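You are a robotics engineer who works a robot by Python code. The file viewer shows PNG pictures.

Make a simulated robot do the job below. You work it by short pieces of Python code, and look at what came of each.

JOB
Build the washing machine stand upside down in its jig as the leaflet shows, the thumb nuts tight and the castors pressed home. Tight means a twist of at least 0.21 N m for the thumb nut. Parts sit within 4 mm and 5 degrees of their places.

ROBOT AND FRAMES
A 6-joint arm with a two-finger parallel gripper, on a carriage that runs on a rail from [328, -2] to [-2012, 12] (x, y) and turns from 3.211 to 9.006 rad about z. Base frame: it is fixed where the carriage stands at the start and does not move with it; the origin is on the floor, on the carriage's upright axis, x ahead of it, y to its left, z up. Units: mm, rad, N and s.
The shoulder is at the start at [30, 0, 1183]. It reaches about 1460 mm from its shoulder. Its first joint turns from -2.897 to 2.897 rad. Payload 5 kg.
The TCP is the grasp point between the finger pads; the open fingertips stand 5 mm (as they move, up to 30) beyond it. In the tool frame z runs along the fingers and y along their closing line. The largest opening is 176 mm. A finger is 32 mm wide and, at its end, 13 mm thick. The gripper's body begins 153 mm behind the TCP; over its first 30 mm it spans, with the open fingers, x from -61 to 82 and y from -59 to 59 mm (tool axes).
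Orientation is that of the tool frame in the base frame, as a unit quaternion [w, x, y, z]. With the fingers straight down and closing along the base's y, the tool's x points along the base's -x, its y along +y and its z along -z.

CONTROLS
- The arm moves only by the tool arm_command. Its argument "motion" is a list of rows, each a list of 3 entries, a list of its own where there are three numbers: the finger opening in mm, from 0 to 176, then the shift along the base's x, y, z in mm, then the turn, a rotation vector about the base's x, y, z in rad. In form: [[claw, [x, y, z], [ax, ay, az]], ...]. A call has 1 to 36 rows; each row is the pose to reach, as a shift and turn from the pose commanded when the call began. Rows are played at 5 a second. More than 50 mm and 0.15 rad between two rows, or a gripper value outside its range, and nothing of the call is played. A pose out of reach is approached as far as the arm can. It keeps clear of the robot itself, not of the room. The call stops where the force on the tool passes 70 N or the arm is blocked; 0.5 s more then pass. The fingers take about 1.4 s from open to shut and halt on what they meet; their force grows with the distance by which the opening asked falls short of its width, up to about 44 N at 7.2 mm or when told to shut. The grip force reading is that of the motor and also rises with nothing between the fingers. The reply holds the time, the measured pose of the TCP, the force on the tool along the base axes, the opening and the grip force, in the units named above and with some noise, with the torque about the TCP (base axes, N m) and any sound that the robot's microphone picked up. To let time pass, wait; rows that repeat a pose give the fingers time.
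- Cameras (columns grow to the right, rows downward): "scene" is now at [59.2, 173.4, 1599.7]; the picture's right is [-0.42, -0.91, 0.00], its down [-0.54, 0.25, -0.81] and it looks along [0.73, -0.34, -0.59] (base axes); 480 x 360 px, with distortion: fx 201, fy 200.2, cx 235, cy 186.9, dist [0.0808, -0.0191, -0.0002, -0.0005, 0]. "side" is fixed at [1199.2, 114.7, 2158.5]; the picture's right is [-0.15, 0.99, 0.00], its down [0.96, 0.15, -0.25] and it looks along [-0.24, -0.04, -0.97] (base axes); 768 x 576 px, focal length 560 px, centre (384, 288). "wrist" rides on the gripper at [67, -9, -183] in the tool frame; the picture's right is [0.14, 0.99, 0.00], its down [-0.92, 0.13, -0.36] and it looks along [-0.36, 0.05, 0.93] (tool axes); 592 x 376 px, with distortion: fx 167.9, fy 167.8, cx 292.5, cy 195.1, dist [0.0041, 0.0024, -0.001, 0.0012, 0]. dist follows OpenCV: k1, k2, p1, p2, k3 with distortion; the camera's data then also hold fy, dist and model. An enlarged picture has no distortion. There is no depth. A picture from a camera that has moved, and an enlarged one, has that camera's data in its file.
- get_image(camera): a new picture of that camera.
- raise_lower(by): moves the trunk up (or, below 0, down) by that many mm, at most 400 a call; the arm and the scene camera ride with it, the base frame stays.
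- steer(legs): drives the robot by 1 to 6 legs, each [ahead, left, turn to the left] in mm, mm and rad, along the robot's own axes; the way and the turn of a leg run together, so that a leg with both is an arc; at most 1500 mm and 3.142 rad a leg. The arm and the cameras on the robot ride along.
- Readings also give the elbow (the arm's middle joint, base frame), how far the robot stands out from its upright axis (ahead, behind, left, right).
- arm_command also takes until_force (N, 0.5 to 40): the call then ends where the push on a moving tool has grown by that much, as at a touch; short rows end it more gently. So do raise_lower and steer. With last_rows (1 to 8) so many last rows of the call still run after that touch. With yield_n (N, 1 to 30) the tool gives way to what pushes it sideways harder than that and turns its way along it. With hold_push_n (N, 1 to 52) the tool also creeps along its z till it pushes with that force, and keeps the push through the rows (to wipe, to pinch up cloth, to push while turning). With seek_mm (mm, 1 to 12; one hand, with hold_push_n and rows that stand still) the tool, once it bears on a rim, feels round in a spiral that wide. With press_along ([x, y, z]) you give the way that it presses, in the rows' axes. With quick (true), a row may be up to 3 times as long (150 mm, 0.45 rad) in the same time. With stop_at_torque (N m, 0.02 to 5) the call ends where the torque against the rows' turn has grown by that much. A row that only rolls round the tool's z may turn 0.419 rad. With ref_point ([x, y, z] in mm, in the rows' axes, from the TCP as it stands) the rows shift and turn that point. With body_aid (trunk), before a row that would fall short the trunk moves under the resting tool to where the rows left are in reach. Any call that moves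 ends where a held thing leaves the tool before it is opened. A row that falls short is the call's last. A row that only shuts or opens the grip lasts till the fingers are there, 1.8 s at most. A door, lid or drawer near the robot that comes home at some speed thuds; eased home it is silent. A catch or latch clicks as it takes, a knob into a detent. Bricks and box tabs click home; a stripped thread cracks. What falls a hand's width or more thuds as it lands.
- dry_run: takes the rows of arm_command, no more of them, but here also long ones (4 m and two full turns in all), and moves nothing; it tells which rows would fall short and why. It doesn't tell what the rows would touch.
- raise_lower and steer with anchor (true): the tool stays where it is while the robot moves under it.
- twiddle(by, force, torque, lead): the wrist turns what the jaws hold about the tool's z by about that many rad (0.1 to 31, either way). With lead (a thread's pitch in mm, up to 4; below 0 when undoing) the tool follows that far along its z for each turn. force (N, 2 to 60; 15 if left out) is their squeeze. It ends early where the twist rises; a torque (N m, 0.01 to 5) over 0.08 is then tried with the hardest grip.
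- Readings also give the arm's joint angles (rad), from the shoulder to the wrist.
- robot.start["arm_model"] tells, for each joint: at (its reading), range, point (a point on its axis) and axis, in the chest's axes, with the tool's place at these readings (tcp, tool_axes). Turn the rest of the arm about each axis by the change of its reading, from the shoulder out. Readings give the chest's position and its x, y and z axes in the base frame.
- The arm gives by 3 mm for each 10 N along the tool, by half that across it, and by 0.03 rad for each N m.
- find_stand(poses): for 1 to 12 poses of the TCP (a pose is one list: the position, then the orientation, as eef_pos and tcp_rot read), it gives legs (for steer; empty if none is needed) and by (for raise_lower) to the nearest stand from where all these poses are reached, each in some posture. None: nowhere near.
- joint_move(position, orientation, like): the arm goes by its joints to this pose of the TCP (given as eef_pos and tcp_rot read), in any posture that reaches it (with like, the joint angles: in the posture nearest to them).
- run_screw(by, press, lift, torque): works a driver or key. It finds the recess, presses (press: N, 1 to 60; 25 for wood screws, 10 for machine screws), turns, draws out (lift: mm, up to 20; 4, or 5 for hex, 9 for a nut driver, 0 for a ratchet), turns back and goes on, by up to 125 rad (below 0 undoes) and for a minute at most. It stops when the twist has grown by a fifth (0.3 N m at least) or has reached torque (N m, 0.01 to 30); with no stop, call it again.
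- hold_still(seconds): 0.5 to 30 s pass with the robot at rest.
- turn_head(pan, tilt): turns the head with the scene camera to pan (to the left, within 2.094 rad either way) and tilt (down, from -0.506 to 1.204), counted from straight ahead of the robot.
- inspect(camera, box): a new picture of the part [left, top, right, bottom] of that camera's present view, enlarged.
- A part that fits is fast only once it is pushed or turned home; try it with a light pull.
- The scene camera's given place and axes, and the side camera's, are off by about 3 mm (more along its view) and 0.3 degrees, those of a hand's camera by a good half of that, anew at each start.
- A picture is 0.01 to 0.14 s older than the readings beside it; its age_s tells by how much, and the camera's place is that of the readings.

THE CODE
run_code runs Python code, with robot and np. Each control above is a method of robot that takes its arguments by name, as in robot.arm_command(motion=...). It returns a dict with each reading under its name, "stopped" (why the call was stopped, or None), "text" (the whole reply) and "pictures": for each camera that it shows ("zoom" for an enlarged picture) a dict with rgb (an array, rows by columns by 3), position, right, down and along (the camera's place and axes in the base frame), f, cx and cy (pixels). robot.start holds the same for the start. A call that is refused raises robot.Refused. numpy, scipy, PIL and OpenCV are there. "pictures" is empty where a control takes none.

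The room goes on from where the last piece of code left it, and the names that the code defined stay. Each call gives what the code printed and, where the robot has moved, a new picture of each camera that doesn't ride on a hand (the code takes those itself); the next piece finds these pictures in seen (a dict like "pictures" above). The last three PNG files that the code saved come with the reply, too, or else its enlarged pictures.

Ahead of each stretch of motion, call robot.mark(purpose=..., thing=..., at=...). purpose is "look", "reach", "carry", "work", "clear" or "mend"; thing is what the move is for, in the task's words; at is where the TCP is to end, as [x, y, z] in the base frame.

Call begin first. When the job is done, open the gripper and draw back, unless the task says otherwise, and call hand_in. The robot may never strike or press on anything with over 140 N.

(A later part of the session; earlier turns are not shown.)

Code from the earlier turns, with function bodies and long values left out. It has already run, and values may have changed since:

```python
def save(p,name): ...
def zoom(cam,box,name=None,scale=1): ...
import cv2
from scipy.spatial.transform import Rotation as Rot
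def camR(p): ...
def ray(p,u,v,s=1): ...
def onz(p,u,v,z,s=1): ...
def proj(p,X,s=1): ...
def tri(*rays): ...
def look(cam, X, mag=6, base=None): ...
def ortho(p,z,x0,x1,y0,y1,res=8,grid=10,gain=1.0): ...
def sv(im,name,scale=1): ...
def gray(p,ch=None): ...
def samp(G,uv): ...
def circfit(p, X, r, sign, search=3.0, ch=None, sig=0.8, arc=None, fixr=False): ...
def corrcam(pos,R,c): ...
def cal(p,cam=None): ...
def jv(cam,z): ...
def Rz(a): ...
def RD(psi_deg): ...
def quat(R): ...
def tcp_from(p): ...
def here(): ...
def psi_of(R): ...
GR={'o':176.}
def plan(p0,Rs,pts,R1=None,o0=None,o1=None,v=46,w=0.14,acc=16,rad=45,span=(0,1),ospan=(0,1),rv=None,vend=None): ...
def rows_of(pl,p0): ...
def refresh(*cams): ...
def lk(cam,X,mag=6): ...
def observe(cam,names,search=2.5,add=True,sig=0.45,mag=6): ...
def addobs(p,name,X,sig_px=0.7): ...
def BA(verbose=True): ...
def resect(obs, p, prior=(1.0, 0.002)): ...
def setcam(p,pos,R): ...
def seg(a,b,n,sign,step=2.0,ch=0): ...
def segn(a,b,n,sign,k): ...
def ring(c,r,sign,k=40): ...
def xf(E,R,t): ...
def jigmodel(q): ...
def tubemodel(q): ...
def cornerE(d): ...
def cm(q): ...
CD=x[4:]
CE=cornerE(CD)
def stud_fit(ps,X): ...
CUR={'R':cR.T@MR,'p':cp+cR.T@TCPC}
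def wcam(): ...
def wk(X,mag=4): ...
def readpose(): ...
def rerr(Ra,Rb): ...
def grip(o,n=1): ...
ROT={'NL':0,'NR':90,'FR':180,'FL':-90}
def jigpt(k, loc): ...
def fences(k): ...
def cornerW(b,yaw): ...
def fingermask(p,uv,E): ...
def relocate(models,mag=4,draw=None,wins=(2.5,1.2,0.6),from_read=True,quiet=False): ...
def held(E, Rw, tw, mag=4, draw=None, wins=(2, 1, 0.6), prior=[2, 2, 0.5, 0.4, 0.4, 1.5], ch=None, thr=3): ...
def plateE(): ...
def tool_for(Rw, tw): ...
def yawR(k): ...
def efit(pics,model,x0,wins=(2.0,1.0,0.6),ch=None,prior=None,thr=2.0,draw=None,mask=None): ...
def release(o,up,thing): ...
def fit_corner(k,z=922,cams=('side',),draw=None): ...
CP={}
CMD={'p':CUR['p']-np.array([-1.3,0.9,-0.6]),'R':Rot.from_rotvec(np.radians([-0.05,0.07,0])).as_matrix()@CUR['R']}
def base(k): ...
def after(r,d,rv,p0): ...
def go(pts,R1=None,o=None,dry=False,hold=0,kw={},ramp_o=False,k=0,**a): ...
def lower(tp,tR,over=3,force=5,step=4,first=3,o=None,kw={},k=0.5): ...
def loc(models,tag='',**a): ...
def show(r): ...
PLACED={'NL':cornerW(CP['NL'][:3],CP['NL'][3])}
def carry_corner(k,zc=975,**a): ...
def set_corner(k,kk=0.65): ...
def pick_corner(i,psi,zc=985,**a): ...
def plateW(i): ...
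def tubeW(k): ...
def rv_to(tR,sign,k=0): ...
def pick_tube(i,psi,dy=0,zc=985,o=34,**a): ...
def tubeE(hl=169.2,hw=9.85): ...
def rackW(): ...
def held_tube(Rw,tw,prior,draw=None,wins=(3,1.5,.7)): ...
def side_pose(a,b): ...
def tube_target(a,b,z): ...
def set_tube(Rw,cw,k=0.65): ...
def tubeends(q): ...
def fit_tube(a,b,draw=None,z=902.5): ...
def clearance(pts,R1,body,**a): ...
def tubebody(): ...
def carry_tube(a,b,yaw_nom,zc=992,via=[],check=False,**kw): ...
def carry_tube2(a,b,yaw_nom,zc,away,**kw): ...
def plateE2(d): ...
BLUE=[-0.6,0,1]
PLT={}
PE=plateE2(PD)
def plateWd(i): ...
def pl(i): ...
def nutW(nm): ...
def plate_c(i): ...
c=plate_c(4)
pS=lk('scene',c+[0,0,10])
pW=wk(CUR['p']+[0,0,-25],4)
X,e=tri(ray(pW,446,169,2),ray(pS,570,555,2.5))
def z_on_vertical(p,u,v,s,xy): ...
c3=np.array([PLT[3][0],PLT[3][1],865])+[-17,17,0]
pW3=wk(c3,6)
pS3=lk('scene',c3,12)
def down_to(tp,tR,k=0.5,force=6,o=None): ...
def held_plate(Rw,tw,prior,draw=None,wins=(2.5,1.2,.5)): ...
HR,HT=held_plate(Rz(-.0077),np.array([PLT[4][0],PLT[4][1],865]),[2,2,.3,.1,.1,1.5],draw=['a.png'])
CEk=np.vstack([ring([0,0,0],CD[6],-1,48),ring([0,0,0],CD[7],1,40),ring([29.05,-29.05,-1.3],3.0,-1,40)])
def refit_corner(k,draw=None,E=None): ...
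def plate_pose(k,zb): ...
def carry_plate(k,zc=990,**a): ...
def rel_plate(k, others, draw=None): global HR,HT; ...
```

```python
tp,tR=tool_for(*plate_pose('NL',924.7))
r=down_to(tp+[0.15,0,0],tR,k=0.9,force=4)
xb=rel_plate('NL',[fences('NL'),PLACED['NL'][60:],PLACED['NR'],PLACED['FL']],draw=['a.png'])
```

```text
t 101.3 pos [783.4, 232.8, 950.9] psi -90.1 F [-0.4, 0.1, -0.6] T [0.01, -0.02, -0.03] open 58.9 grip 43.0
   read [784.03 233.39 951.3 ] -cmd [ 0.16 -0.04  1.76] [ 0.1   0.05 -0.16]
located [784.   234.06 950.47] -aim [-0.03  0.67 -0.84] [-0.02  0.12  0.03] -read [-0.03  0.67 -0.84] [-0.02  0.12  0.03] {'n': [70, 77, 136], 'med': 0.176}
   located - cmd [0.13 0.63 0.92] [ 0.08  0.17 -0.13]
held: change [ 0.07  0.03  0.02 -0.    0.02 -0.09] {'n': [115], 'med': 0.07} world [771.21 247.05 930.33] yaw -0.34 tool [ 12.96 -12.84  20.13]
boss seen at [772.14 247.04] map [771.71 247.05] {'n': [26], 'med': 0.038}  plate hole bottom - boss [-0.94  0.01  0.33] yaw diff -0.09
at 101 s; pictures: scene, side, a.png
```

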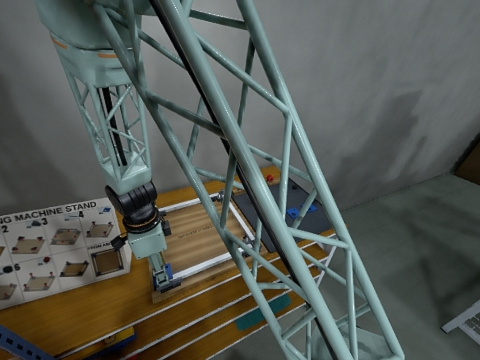

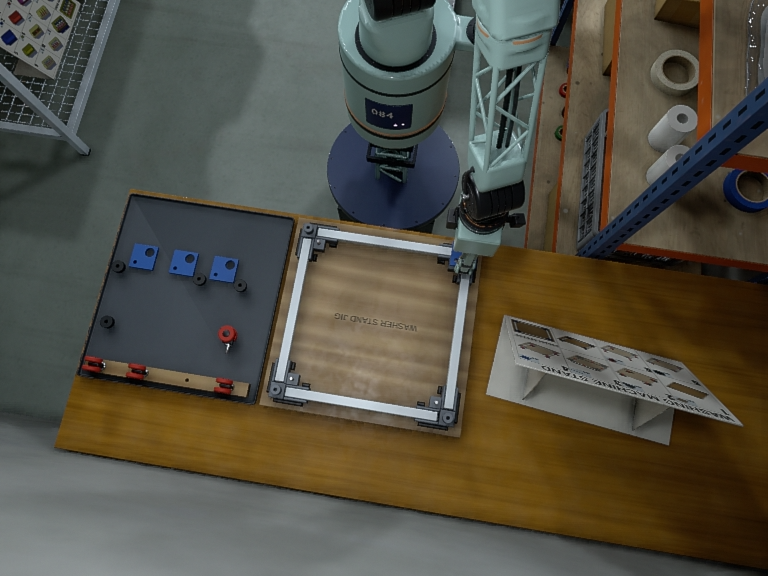

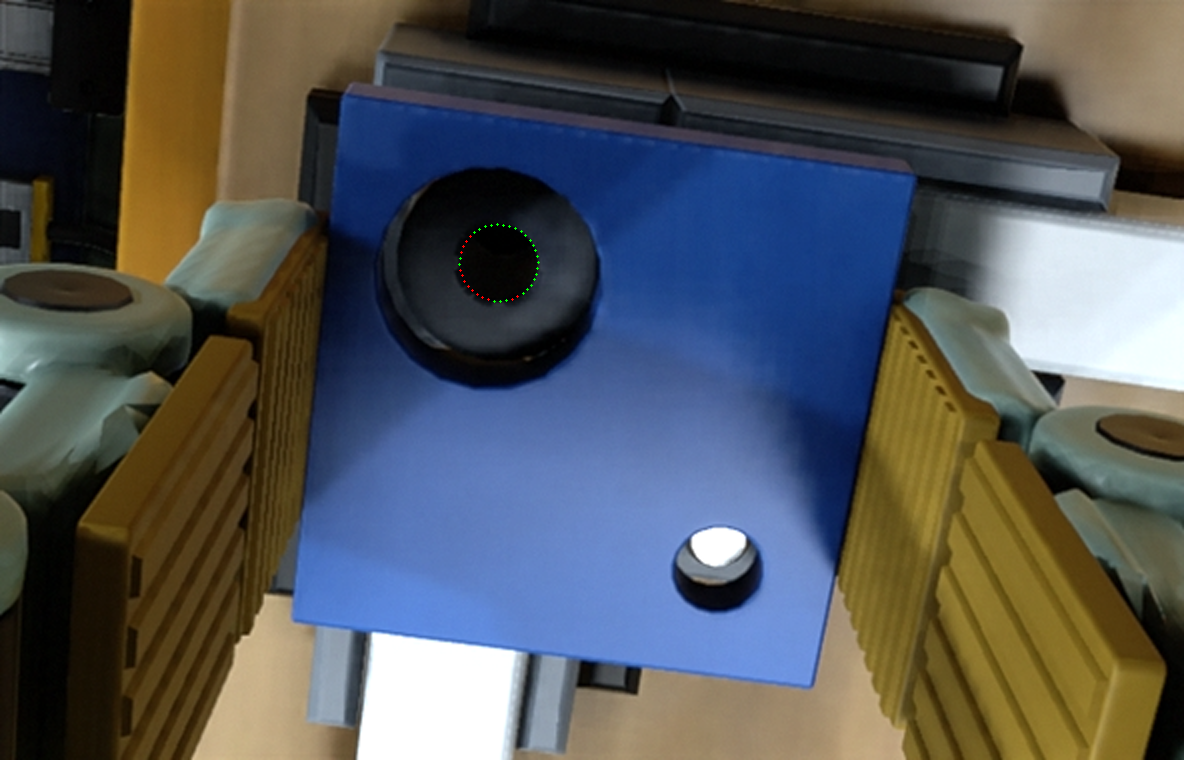

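```python
def slide(dxy,depth,force=7,first=0.6,step=4,rv=[0,0,0],kw={}):
    o=GR['o']; zs=[-first]+list(np.arange(-first-2,-depth,-step))+[-depth]
    rows=[[o,[float(dxy[0]),float(dxy[1]),float(z)],list(map(float,rv))] for z in zs]
    z0=CUR['p'][2]
    r=robot.arm_command(motion=rows,until_force=force,**kw); show(r); after(r,np.array(rows[-1][1]),np.array(rv,float),None)
    if r['stopped']: CMD['p'][2]=CUR['p'][2]
    print('   went down',z0-CUR['p'][2]); return r
r=slide([0.6,0],23.5)
loc([fences('NL'),PLACED['NL'][60:],PLACED['NR'],PLACED['FL']],'down')
if r['stopped']: CMD['p'][2]=CUR['p'][2]
_=held_plate(CUR['R']@HR,CUR['p']+CUR['R']@HT,[1,1,1,1,1,1],draw=['a.png'])
```

```text
t 103.3 pos [784.4, 234.6, 931.6] psi -90.1 F [0.4, 0.4, 1.5] T [0.01, 0.0, 0.01] open 58.9 grip 43.4
   | stopped in row 8: the force on the tool changed by as much as was asked; the commanded pose now lies on the row's line, as far along as the tool got
   read [784.67 233.97 932.  ] -cmd [0.2  0.55 5.95] [ 0.12  0.03 -0.16]
   went down 18.47129765825116
located [785.03 233.94 931.18] -aim [ 0.35 -0.03 -0.81] [-0.04  0.12  0.03] -read [ 0.35 -0.03 -0.81] [-0.04  0.12  0.03] {'n': [81, 83, 141], 'med': 0.133}
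   located - cmd [ 0.55  0.51 -0.81] [ 0.08  0.15 -0.13]
held: change [-0.13  0.16  0.02  0.08 -0.44 -0.01] {'n': [88], 'med': 0.098} world [772.11 247.09 911.06] yaw -0.36 tool [ 13.12 -12.97  20.11]
at 103 s; pictures: scene, side, a.png
```

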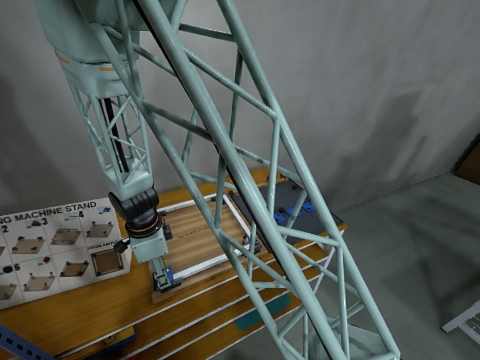

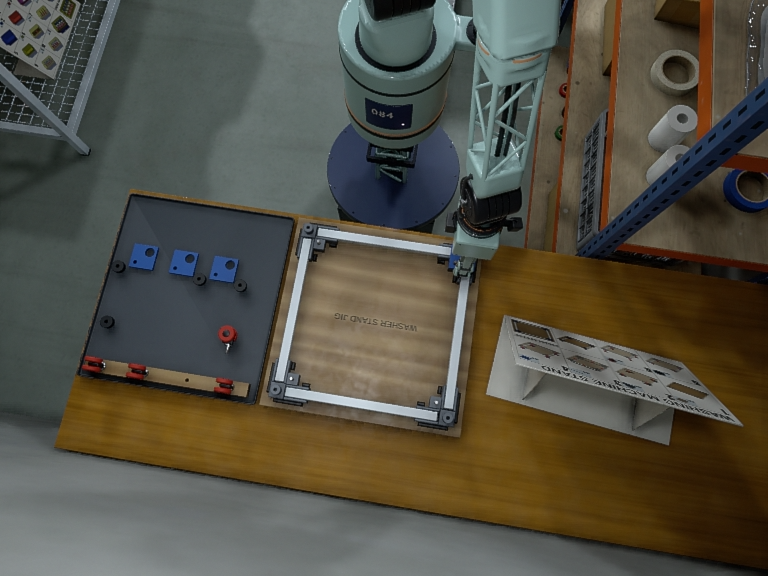

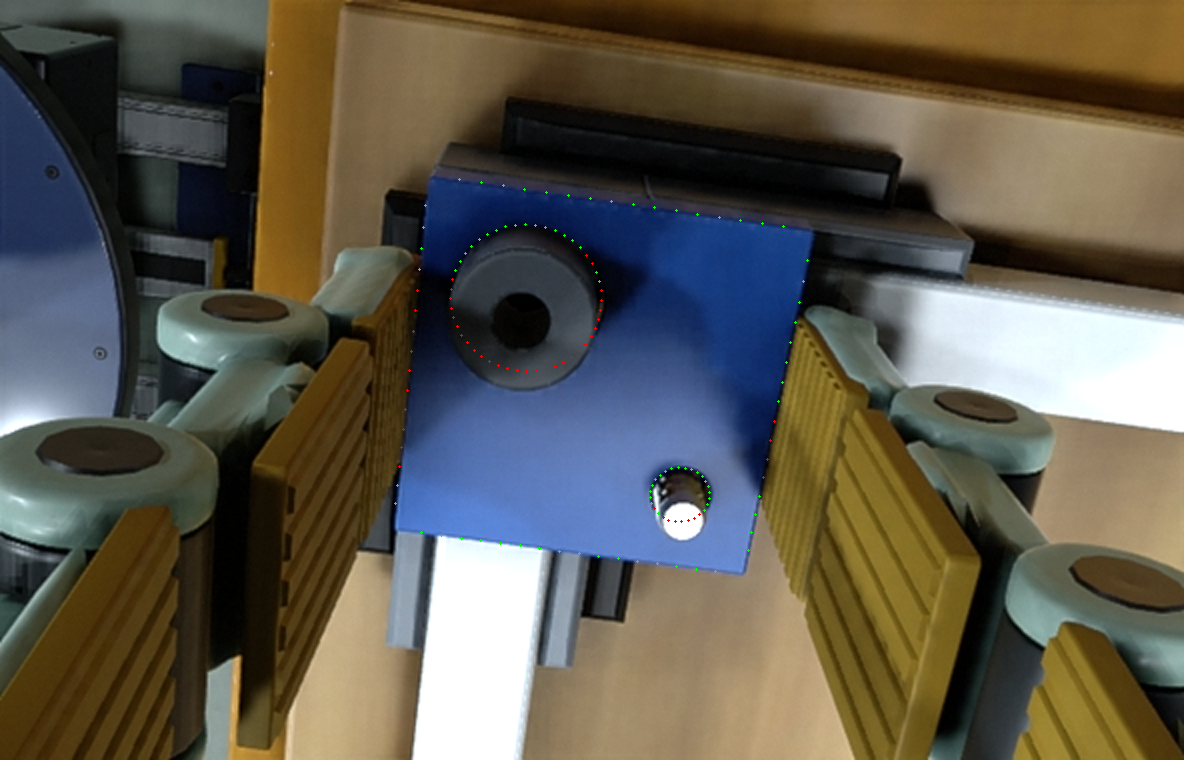

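```python
LEFT={'pl':[3,2,1],'nut':['nut4','nut3','nut1']}
def trayLM(skip=None):
    return [pl(i) for i in LEFT['pl'] if i!=skip]+[nutW(n) for n in LEFT['nut'] if n!=skip]+[rackW()]
def pick_plate(i,psi,zc=990,shift=[0,0,0],**a):
    global HR,HT
    c=plate_c(i)+shift; p0=CMD['p']; R=RD(psi-0.44)
    robot.mark(purpose='reach',thing='clamp plate',at=[round(c[0]),round(c[1]),885])
    go([[p0[0],p0[1],zc],[c[0],c[1],zc-20],[c[0],c[1],897]],R,o=71,**a)
    loc(trayLM(),'hover')
    down_to([c[0],c[1],885.0],R,k=0.55)
    r=grip(50); assert 56<r['opening']<62
    LEFT['pl'].remove(i)
    loc(trayLM(),'pick')
    HR,HT=held_plate(Rz(-.0077),np.array([PLT[i][0],PLT[i][1],865]),[2,2,.3,.1,.1,1.5])
release(71,45,'clamp plate')
pick_plate(3,-90)
refresh('side'); refit_corner('NL',draw=['b.png'])
assert 17.5<HT[2]<22.5
carry_plate('NR',span=(.15,.85))
xb=rel_plate('NR',[fences('NR'),PLACED['NR'][60:],pl(2),nutW('nut4'),PLACED['FR']],draw=['a.png'])
```

```text
t 104.0 pos [784.4, 234.6, 931.6] psi -90.1 F [0.4, -0.2, -0.6] T [0.02, 0.01, -0.02] open 70.8 grip 0.1
   | mean force: [0.69, 0.05, 0.31]
t 107.8 pos [885.8, -326.5, 897.0] psi -90.6 F [0.2, 0.2, 0.6] T [0.02, -0.02, 0.03] open 71.1 grip 0.1
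   read [ 886.43 -325.78  897.91] -cmd [0.92 1.16 0.91] [ 0.   -0.09 -0.1 ]
located [ 885.23 -324.88  895.62] -aim [-1.2   0.89 -2.29] [ 0.01  0.09 -0.07] -read [-1.2   0.89 -2.29] [ 0.01  0.09 -0.07] {'n': [191, 270, 164, 124, 252, 20], 'med': 0.085}
   located - cmd [-0.28  2.05 -1.38] [ 0.01  0.01 -0.16]
t 108.8 pos [884.0, -328.7, 884.1] psi -90.6 F [-0.2, -0.1, -0.1] T [0.02, -0.02, -0.04] open 71.1 grip 0.1
   read [ 885.15 -328.28  885.43] -cmd [-0.51 -0.21 -0.33] [-0.02 -0.07 -0.2 ]
t 109.5 pos [883.1, -327.2, 885.9] psi -90.6 F [0.4, 0.0, 0.1] T [0.01, -0.02, 0.0] open 58.8 grip 35.5
   | mean force: [-0.19, 0.23, -0.03]
located [ 884.23 -327.48  885.58] -aim [-0.92  0.8   0.15] [-0.09 -0.01 -0.07] -read [-0.92  0.8   0.15] [-0.09 -0.01 -0.07] {'n': [231, 141, 23, 162, 16], 'med': 0.087}
   located - cmd [-1.43  0.59 -0.18] [-0.11 -0.08 -0.27]
held: change [-1.46  0.21  0.01 -0.02  0.01 -0.39] {'n': [135], 'med': 0.049} world [ 871.64 -314.13  865.01] yaw -0.83 tool [ 13.25 -12.76  20.52]
NL [771.72 247.04 923.    -0.24] moved [ 0.01 -0.01 -0.    0.01] off [-0.31  0.63] {'n': [127], 'med': 0.05}
t 113.4 pos [782.0, -120.9, 953.9] psi -0.3 F [0.3, 0.7, 0.3] T [-0.03, -0.05, 0.01] open 58.8 grip 34.9
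   read [ 782.72 -120.47  954.5 ] -cmd [-0.58  1.    0.44] [-0.14  0.09 -0.15]
located [ 783.24 -120.26  954.21] -aim [ 0.52  0.21 -0.29] [ 0.11  0.01 -0.02] -read [ 0.52  0.21 -0.29] [ 0.11  0.01 -0.02] {'n': [69, 66, 140, 38], 'med': 0.148}
   located - cmd [-0.06  1.21  0.15] [-0.02  0.11 -0.16]
held: change [ 0.05  0.01 -0.2  -0.03  0.1   0.11] {'n': [102], 'med': 0.094} world [ 769.97 -132.92  933.48] yaw 89.63 tool [ 13.21 -12.75  20.72]
boss seen at [ 770.33 -133.51] map [ 770.06 -134.17] {'n': [26], 'med': 0.103}  plate hole bottom - boss [-0.39  0.57  3.48] yaw diff -0.05
at 113 s; pictures: scene, side, b.png, a.png
```

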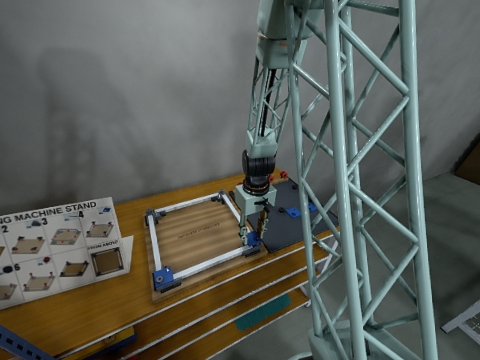

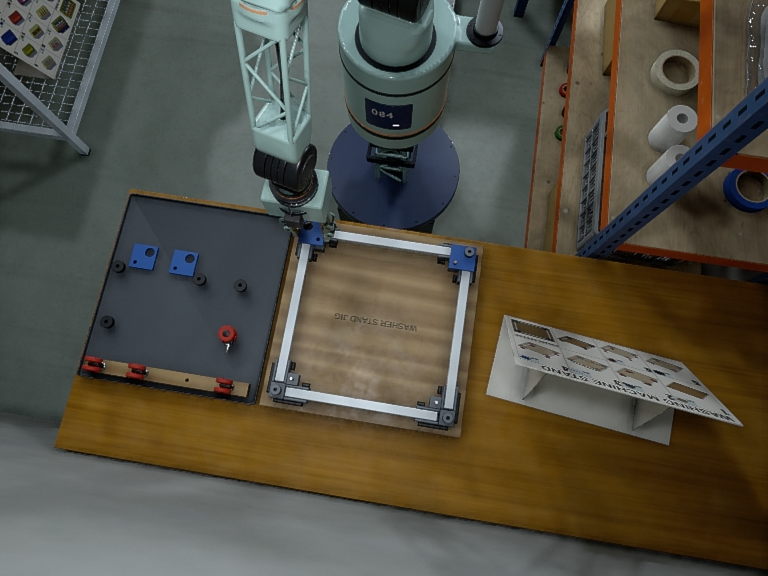

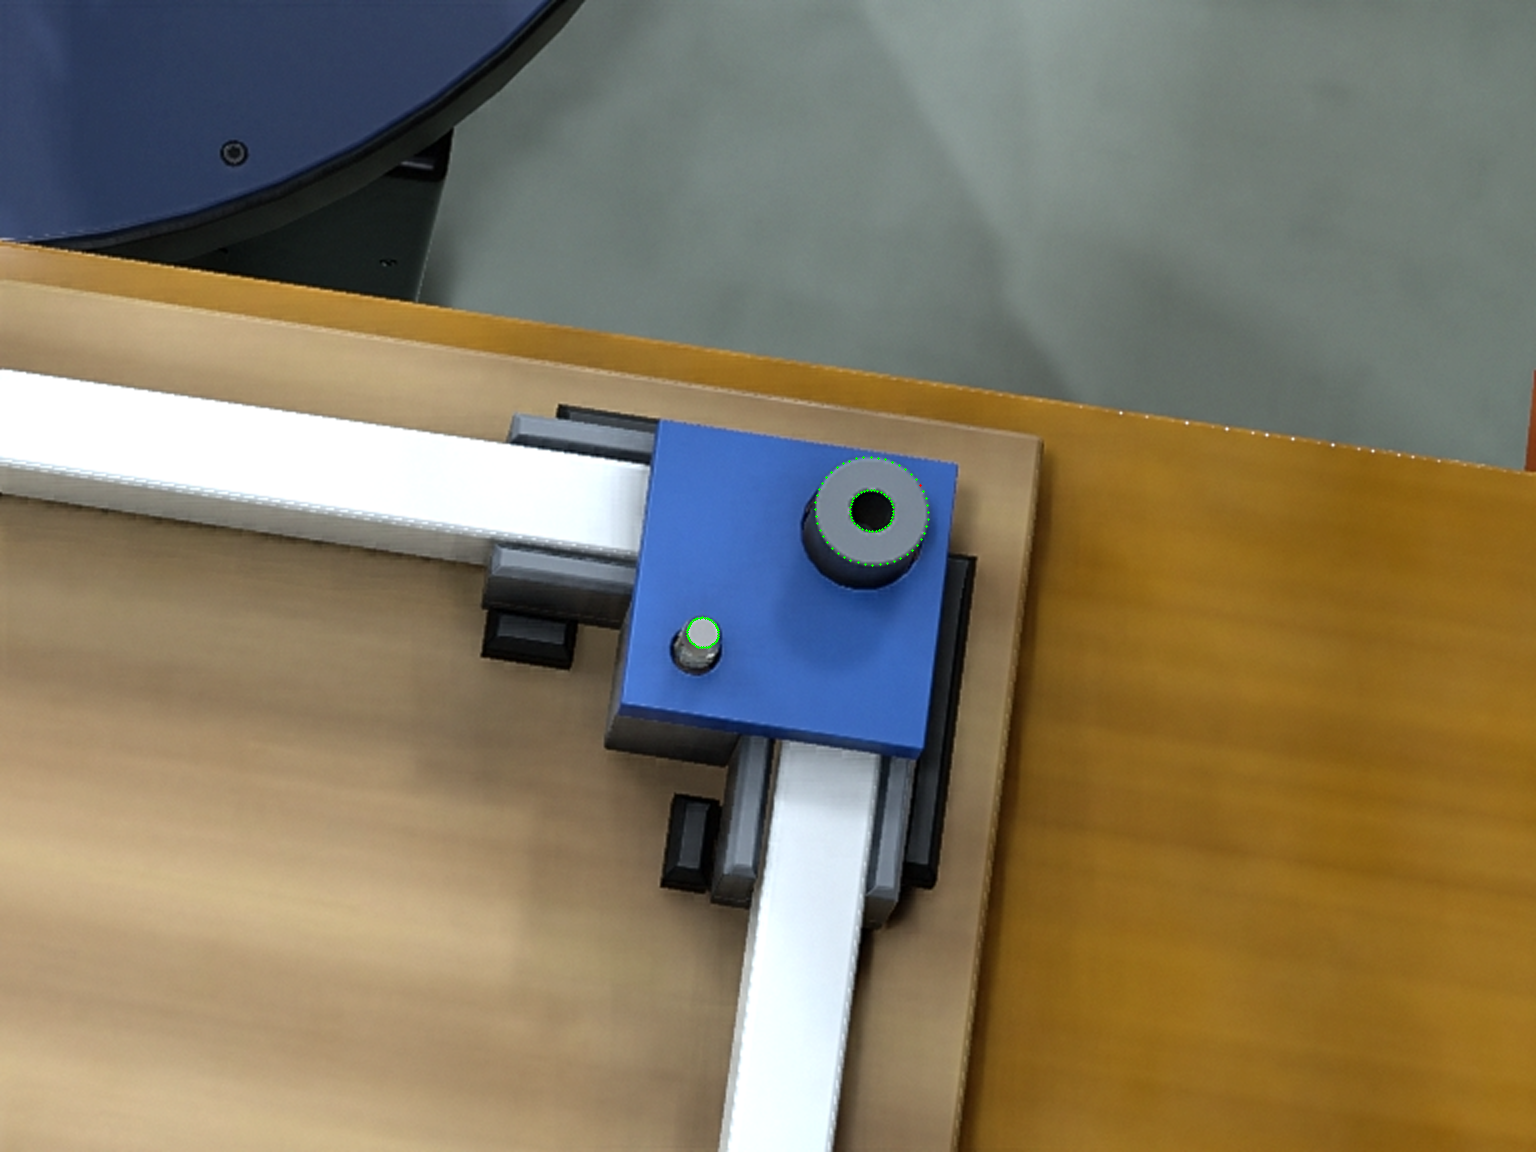

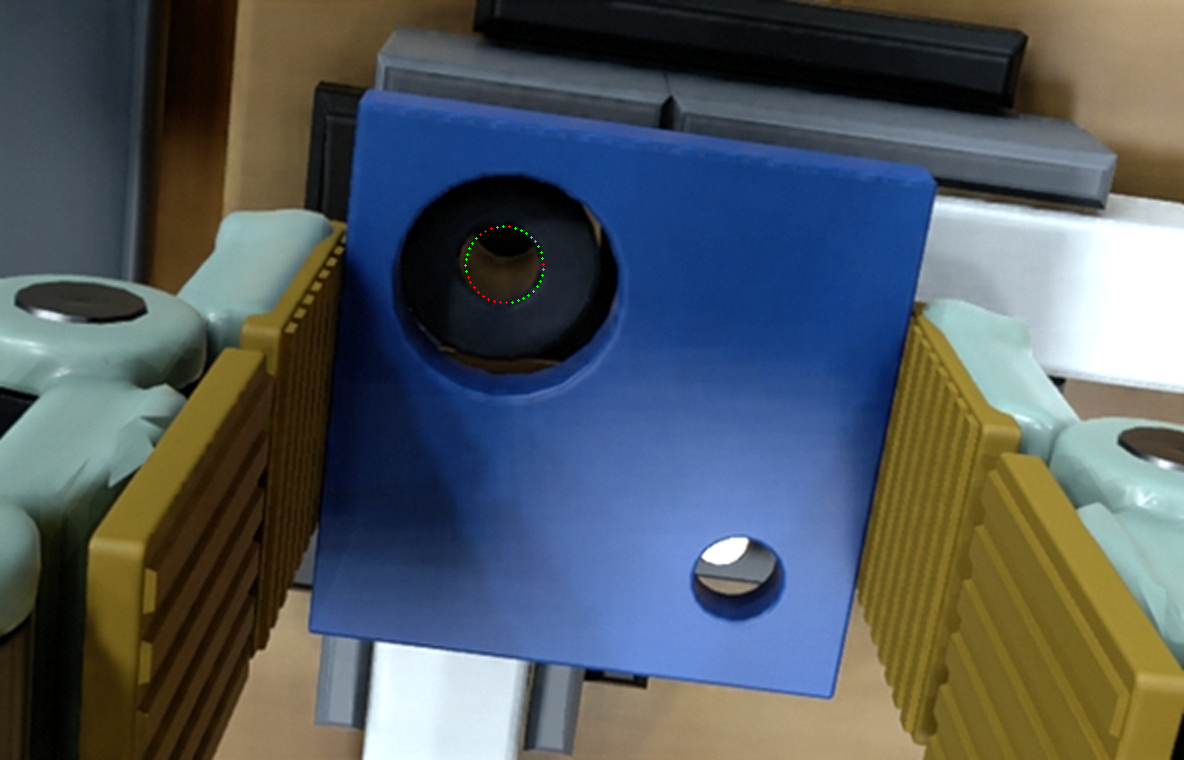

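```python
r=slide([0.2,-0.7],26.5,first=1.0)
loc([fences('NR'),PLACED['NR'][60:],pl(2),nutW('nut4'),PLACED['FR']],'down')
if r['stopped']: CMD['p'][2]=CUR['p'][2]
h=held_plate(CUR['R']@HR,CUR['p']+CUR['R']@HT,[1,1,1,1,1,1],draw=['a.png'])
```

```text
t 114.7 pos [781.3, -121.9, 951.6] psi -0.3 F [0.2, 0.7, 0.5] T [0.0, 0.0, -0.02] open 58.8 grip 35.3
   | stopped in row 4: the force on the tool changed by as much as was asked; the commanded pose now lies on the row's line, as far along as the tool got
   read [ 782.4  -121.19  952.09] -cmd [-1.1   0.98 24.52] [-0.05  0.05 -0.25]
   went down 2.125865028247972
located [ 782.73 -121.26  951.43] -aim [ 0.33 -0.08 -0.66] [0.03 0.01 0.07] -read [ 0.33 -0.08 -0.66] [0.03 0.01 0.07] {'n': [74, 70, 140, 32], 'med': 0.135}
   located - cmd [-0.77  0.91 -0.66] [-0.02  0.06 -0.18]
held: change [-1.41 -0.45  0.68  0.96 -1.85 -0.09] {'n': [93], 'med': 0.146} world [ 768.06 -134.37  931.37] yaw 89.53 tool [ 14.61 -13.2   20.04]
at 115 s; pictures: scene, side, a.png
```

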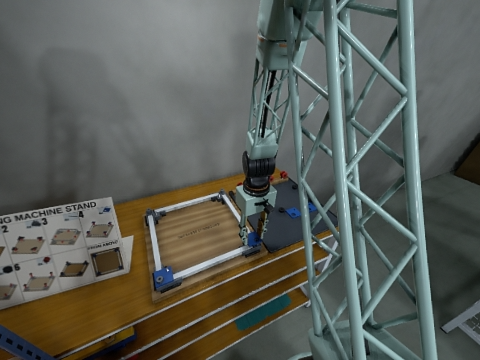

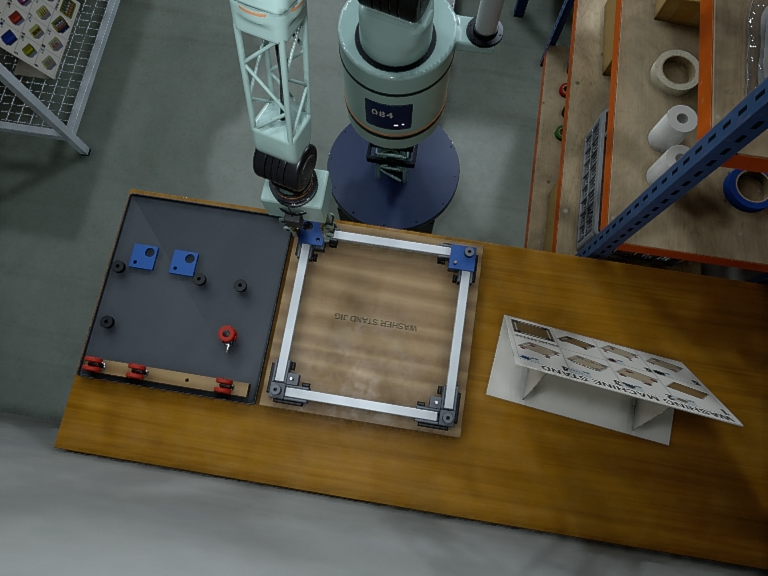

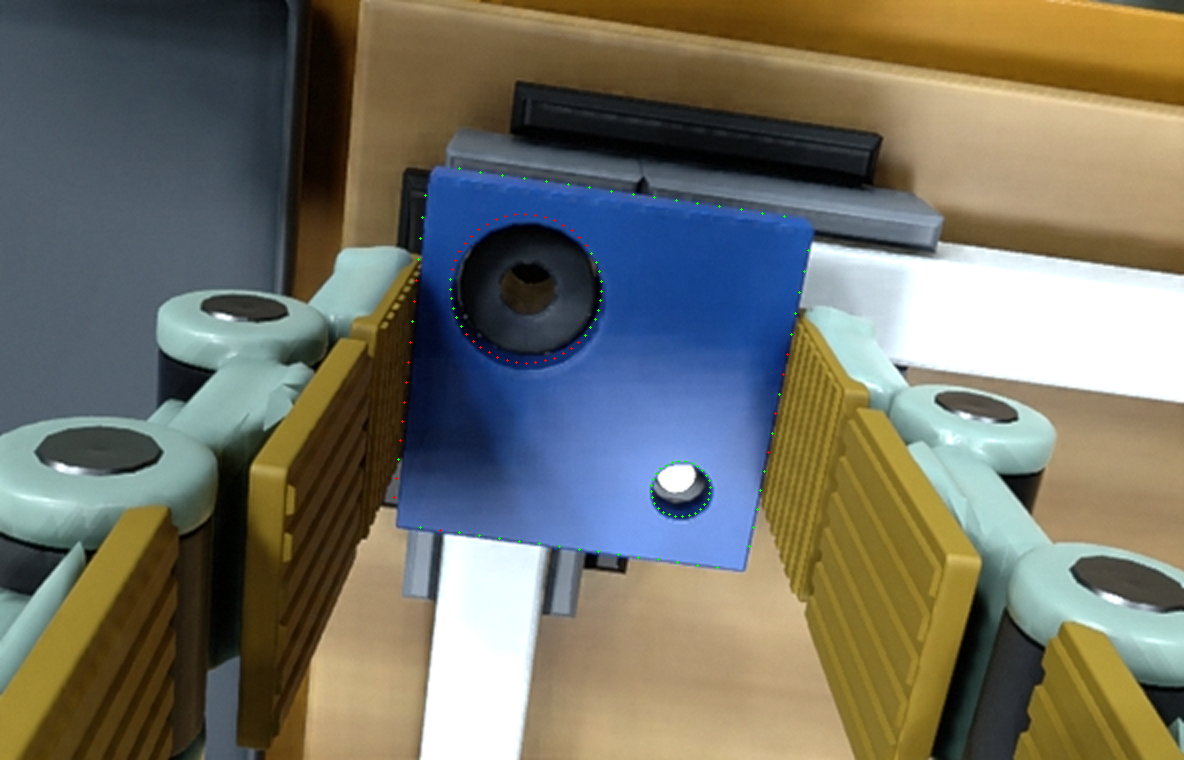

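```python
k='NR'; g=CP[k]
def held_plate2(Rw,tw,prior,draw=None):
    # holes and the three edges that face away from the camera
    E=PE[np.r_[np.ones(76,bool),[(Rw@e[3:6])@CUR['R'][:,0]<0.5 for e in PE[76:]]]]
    return held(E,Rw,tw,prior=prior,ch=BLUE,draw=draw,wins=(1.2,.7,.4),thr=3,mag=6)
h=held_plate2(CUR['R']@HR,CUR['p']+CUR['R']@HT,[1,1,1,2,2,1],draw=['a.png'])
p=wk(g[:3]+Rz(np.radians(g[3]))@[12,-12,0],6)
im=ortho(p,923,g[0]-20,g[0]+45,g[1]-20,g[1]+45,res=14,grid=0,gain=1.0); im=(255*(im/255.)**0.5).astype(np.uint8)
def circ(im,c,r,x0,y0,res,col): 
    for t in np.arange(0,6.283,.12): cv2.circle(im,(int(round((c[1]+r*np.sin(t)-y0)*res)),int(round((c[0]+r*np.cos(t)-x0)*res))),1,col,-1)
circ(im,g,4.2,g[0]-20,g[1]-20,14,(0,255,0)); circ(im,g,10.9,g[0]-20,g[1]-20,14,(0,255,0))
tw=CUR['p']+CUR['R']@h[1]; Rw=CUR['R']@h[0]; bot=tw-Rw@[0,0,7]; print(bot, g)
circ(im,bot,11.68,g[0]-20,g[1]-20,14,(255,0,0))
sv(im,'b.png')
```

```text
held: change [ 0.13  0.   -0.53  0.32 -0.2   0.01] {'n': [105], 'med': 0.055} world [ 769.6  -133.92  930.15] yaw 89.62 tool [ 13.08 -12.75  21.25]
[ 769.6  -133.89  923.15] [ 770.06 -134.17  923.     89.68]
at 115 s; pictures: a.png, b.png
```

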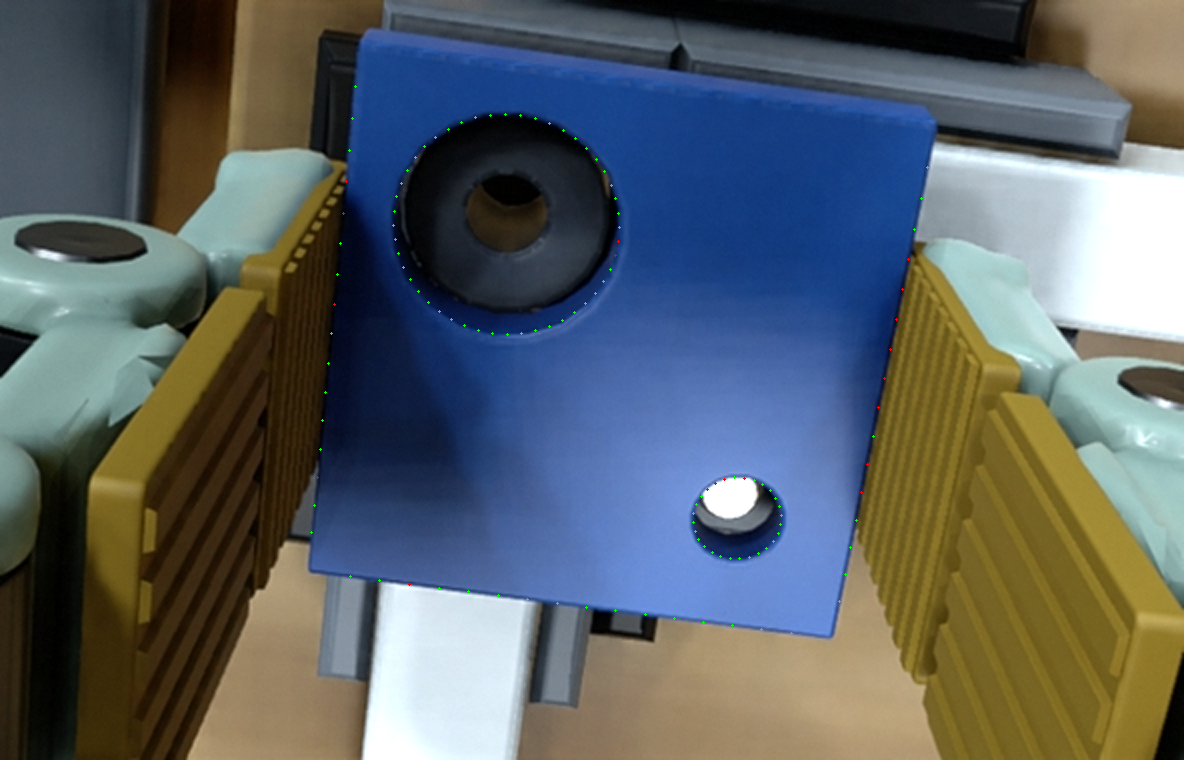

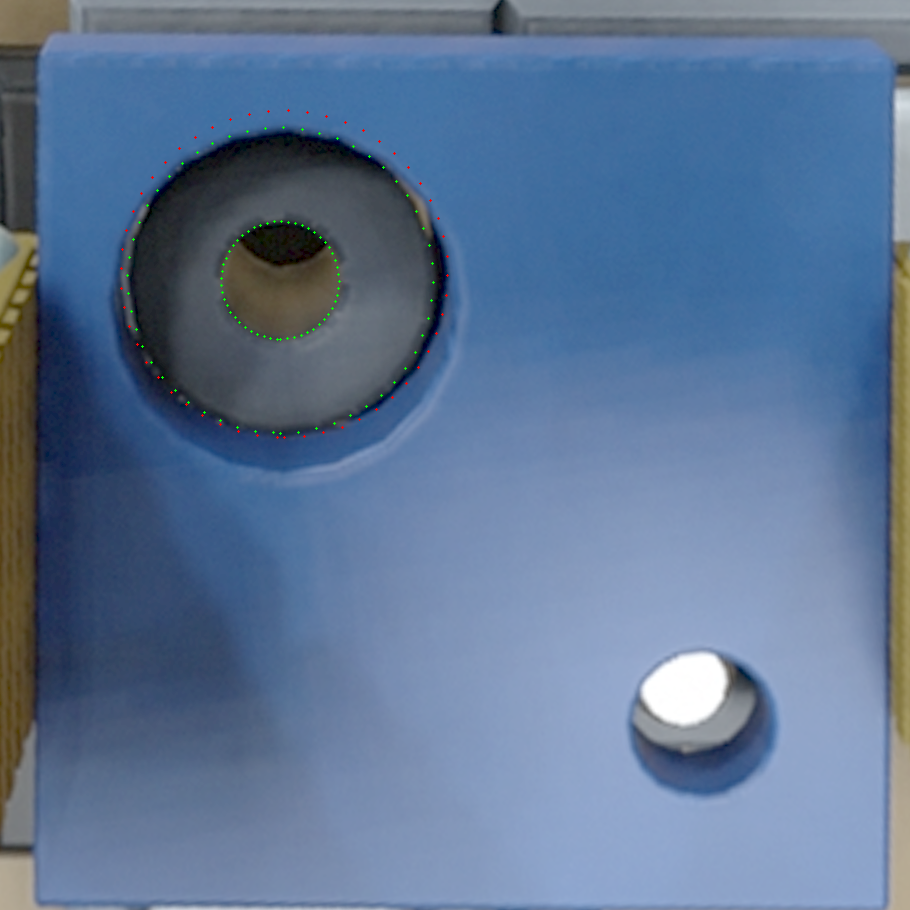

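```python
HR,HT=h
robot.mark(purpose='carry',thing='clamp plate',at=[783,-121,931])
r=slide([0.55,-0.25],23.5,first=-0.3)
loc([fences('NR'),PLACED['NR'][60:],pl(2),nutW('nut4'),PLACED['FR']],'down')
if r['stopped']: CMD['p'][2]=CUR['p'][2]
h=held_plate2(CUR['R']@HR,CUR['p']+CUR['R']@HT,[1,1,1,1,1,1],draw=['a.png'])
```

```text
t 116.9 pos [782.2, -122.6, 932.5] psi -0.2 F [-0.4, -0.1, -0.6] T [-0.02, 0.01, 0.02] open 58.8 grip 35.3
   | stopped in row 8: the force on the tool changed by as much as was asked; the commanded pose now lies on the row's line, as far along as the tool got
   read [ 782.53 -120.98  932.36] -cmd [-1.52  1.44  4.43] [-0.08  0.17 -0.06]
   went down 19.068426940856398
located [ 783.52 -121.59  932.09] -aim [ 0.98 -0.61 -0.27] [ 0.01 -0.01 -0.06] -read [ 0.98 -0.61 -0.27] [ 0.01 -0.01 -0.06] {'n': [94, 92, 140, 15], 'med': 0.13}
   located - cmd [-0.53  0.83 -0.27] [-0.07  0.16 -0.12]
held: change [-0.25 -0.02 -0.02  0.27 -0.15  0.01] {'n': [80], 'med': 0.071} world [ 770.11 -134.3   910.83] yaw 89.69 tool [ 13.33 -12.77  21.28]
at 117 s; pictures: scene, side, a.png
```

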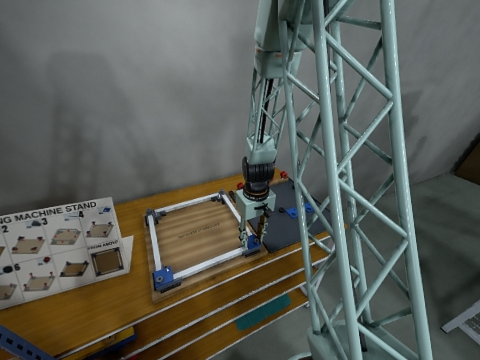

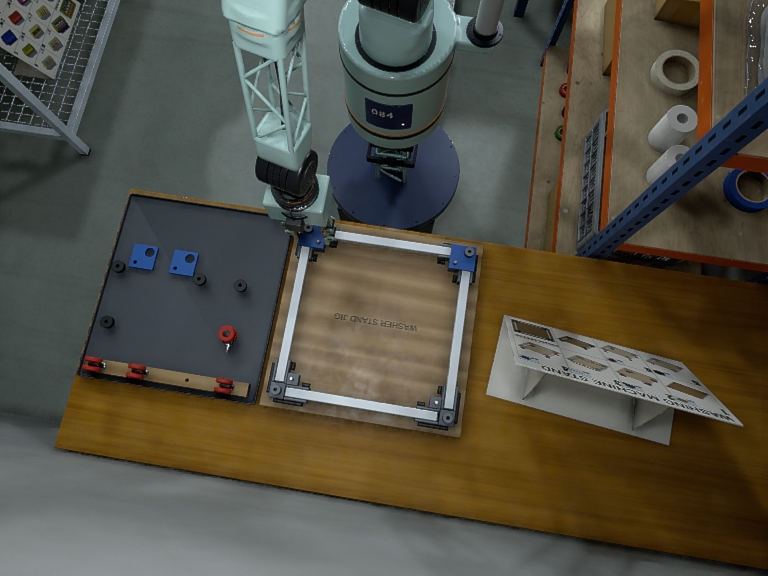

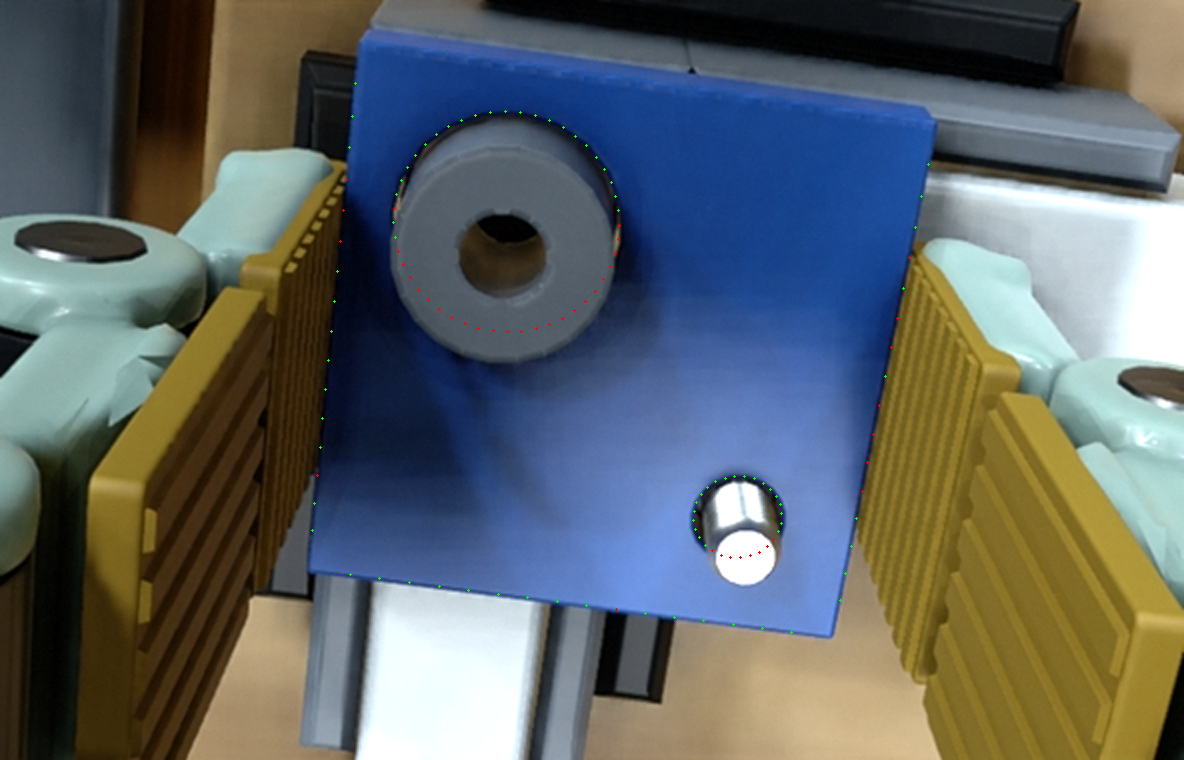

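```python
def plateP(k): 
    e=xf(PE[76:],Rz(np.radians(CP[k][3])),[CP[k][0],CP[k][1],910.5]); e[:,9]=0; return e
def topP(k): return xf(CEk,Rz(np.radians(CP[k][3])),CP[k][:3])
def rel_plate(k,others,draw=True,tag='hover'):
    global HR,HT
    loc(others,tag)
    HR,HT=held_plate2(CUR['R']@HR,CUR['p']+CUR['R']@HT,[1,1,.2,.2,.2,1])
    g=CP[k]; tw=CUR['p']+CUR['R']@HT; Rw=CUR['R']@HR; bot=tw-Rw@[0,0,7]
    print('plate hole bottom - boss',bot-g[:3],'yaw diff %.2f'%((np.degrees(np.arctan2(Rw[1,0],Rw[0,0]))-g[3]+180)%360-180))
    if draw:
        p=wk(g[:3]+Rz(np.radians(g[3]))@[12,-12,0],6)
        im=ortho(p,923,g[0]-16,g[0]+16,g[1]-16,g[1]+16,res=20,grid=0); im=(255*(im/255.)**0.5).astype(np.uint8)
        circ(im,g,4.2,g[0]-16,g[1]-16,20,(0,255,0)); circ(im,g,10.9,g[0]-16,g[1]-16,20,(0,255,0)); circ(im,bot,11.6,g[0]-16,g[1]-16,20,(255,0,0)); sv(im,'a.png')
    return bot-g[:3]
release(71,45,'clamp plate')
pick_plate(2,0,shift=[-3,0,0])
refresh('side'); refit_corner('NR'); refit_corner('FL')
assert 17.5<HT[2]<22.5
carry_plate('FL',span=(.12,.85))
LM=[fences('FL'),PLACED['FL'][60:],PLACED['FR'],topP('NL')]
d=rel_plate('FL',LM,draw=False)
tp,tR=tool_for(*plate_pose('FL',924.3))
r=down_to(tp,tR,k=0.6,force=4)
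d=rel_plate('FL',LM,tag='align')
```

```text
t 117.4 pos [785.2, -123.2, 930.3] psi -0.2 F [0.8, -0.4, -0.3] T [0.0, 0.01, -0.03] open 71.1 grip 0.0
   | mean force: [-0.13, 0.13, -0.15]
t 120.3 pos [880.8, -427.6, 894.7] psi -0.2 F [0.4, 0.1, 0.7] T [0.0, 0.04, -0.01] open 71.1 grip 0.0
   read [ 881.3  -426.61  895.64] -cmd [-0.45  0.33 -1.36] [0.19 0.13 0.16]
located [ 881.61 -426.64  895.34] -aim [ 0.31 -0.03 -0.3 ] [-0.04 -0.04  0.02] -read [ 0.31 -0.03 -0.3 ] [-0.04 -0.04  0.02] {'n': [195, 196, 33, 140, 129], 'med': 0.063}
   located - cmd [-0.14  0.3  -1.66] [0.15 0.09 0.18]
t 121.2 pos [881.3, -427.9, 885.0] psi -0.8 F [-0.4, 0.7, -0.8] T [0.02, 0.04, 0.02] open 71.1 grip 0.0
   read [ 881.65 -426.47  885.23] -cmd [-0.18  0.64 -0.68] [ 0.22  0.11 -0.15]
t 122.4 pos [881.3, -427.7, 884.7] psi -0.8 F [-0.4, -0.3, 0.0] T [0.05, 0.0, 0.0] open 58.8 grip 42.7
   | mean force: [0.08, -0.17, 0.18]
located [ 881.28 -427.    884.95] -aim [-0.37 -0.53 -0.28] [-0.14 -0.01 -0.05] -read [-0.37 -0.53 -0.28] [-0.14 -0.01 -0.05] {'n': [147, 23, 9, 139], 'med': 0.065}
   located - cmd [-0.55  0.1  -0.96] [ 0.08  0.09 -0.2 ]
held: change [-0.01 -0.25  0.12 -0.01 -0.02 -0.2 ] {'n': [119], 'med': 0.066} world [ 872.34 -414.6   865.12] yaw -0.64 tool [ 9.09 12.29 19.84]
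NR [ 769.78 -134.17  923.     89.53] moved [-0.28  0.    0.   -0.14] off [ 0.39 -0.59] {'n': [126], 'med': 0.05}
FL [1152.68  244.2   923.    -90.5 ] moved [-0.01 -0.    0.   -0.  ] off [0.66 0.43] {'n': [117], 'med': 0.057}
t 127.6 pos [1138.9, 234.0, 952.3] psi -90.7 F [-0.5, -0.1, -0.7] T [0.02, -0.03, -0.04] open 58.8 grip 42.8
   read [1139.84  234.83  952.85] -cmd [-0.45 -0.4  -0.48] [-0.21 -0.1  -0.1 ]
located [1140.82  235.    952.6 ] -aim [ 0.99  0.17 -0.25] [ 0.01 -0.01  0.  ] -read [ 0.99  0.17 -0.25] [ 0.01 -0.01  0.  ] {'n': [50, 47], 'med': 0.161}
   located - cmd [ 0.54 -0.23 -0.73] [-0.19 -0.11 -0.1 ]
held: change [-0.13 -0.21 -0.    0.02  0.    0.04] {'n': [101], 'med': 0.051} world [1153.14  243.67  932.76] yaw -90.56 tool [ 8.87 12.17 19.85]
plate hole bottom - boss [ 0.47 -0.55  2.76] yaw diff -0.06
t 128.3 pos [1139.7, 234.4, 950.8] psi -90.7 F [0.1, 1.1, -0.5] T [0.01, -0.03, 0.03] open 58.8 grip 42.9
   read [1140.99  235.58  951.31] -cmd [ 0.91 -0.01 -0.27] [-0.25 -0.11 -0.05]
located [1140.82  235.15  951.  ] -aim [-0.18 -0.42 -0.31] [-0.    0.   -0.01] -read [-0.18 -0.42 -0.31] [-0.    0.   -0.01] {'n': [47, 39], 'med': 0.121}
   located - cmd [ 0.73 -0.43 -0.58] [-0.25 -0.1  -0.07]
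held: change [ 0.01  0.   -0.01  0.02  0.   -0.  ] {'n': [103], 'med': 0.055} world [1153.11  243.86  931.13] yaw -90.50 tool [ 8.87 12.17 19.86]
plate hole bottom - boss [ 0.44 -0.35  1.13] yaw diff -0.01
at 128 s; pictures: scene, side, a.png
```

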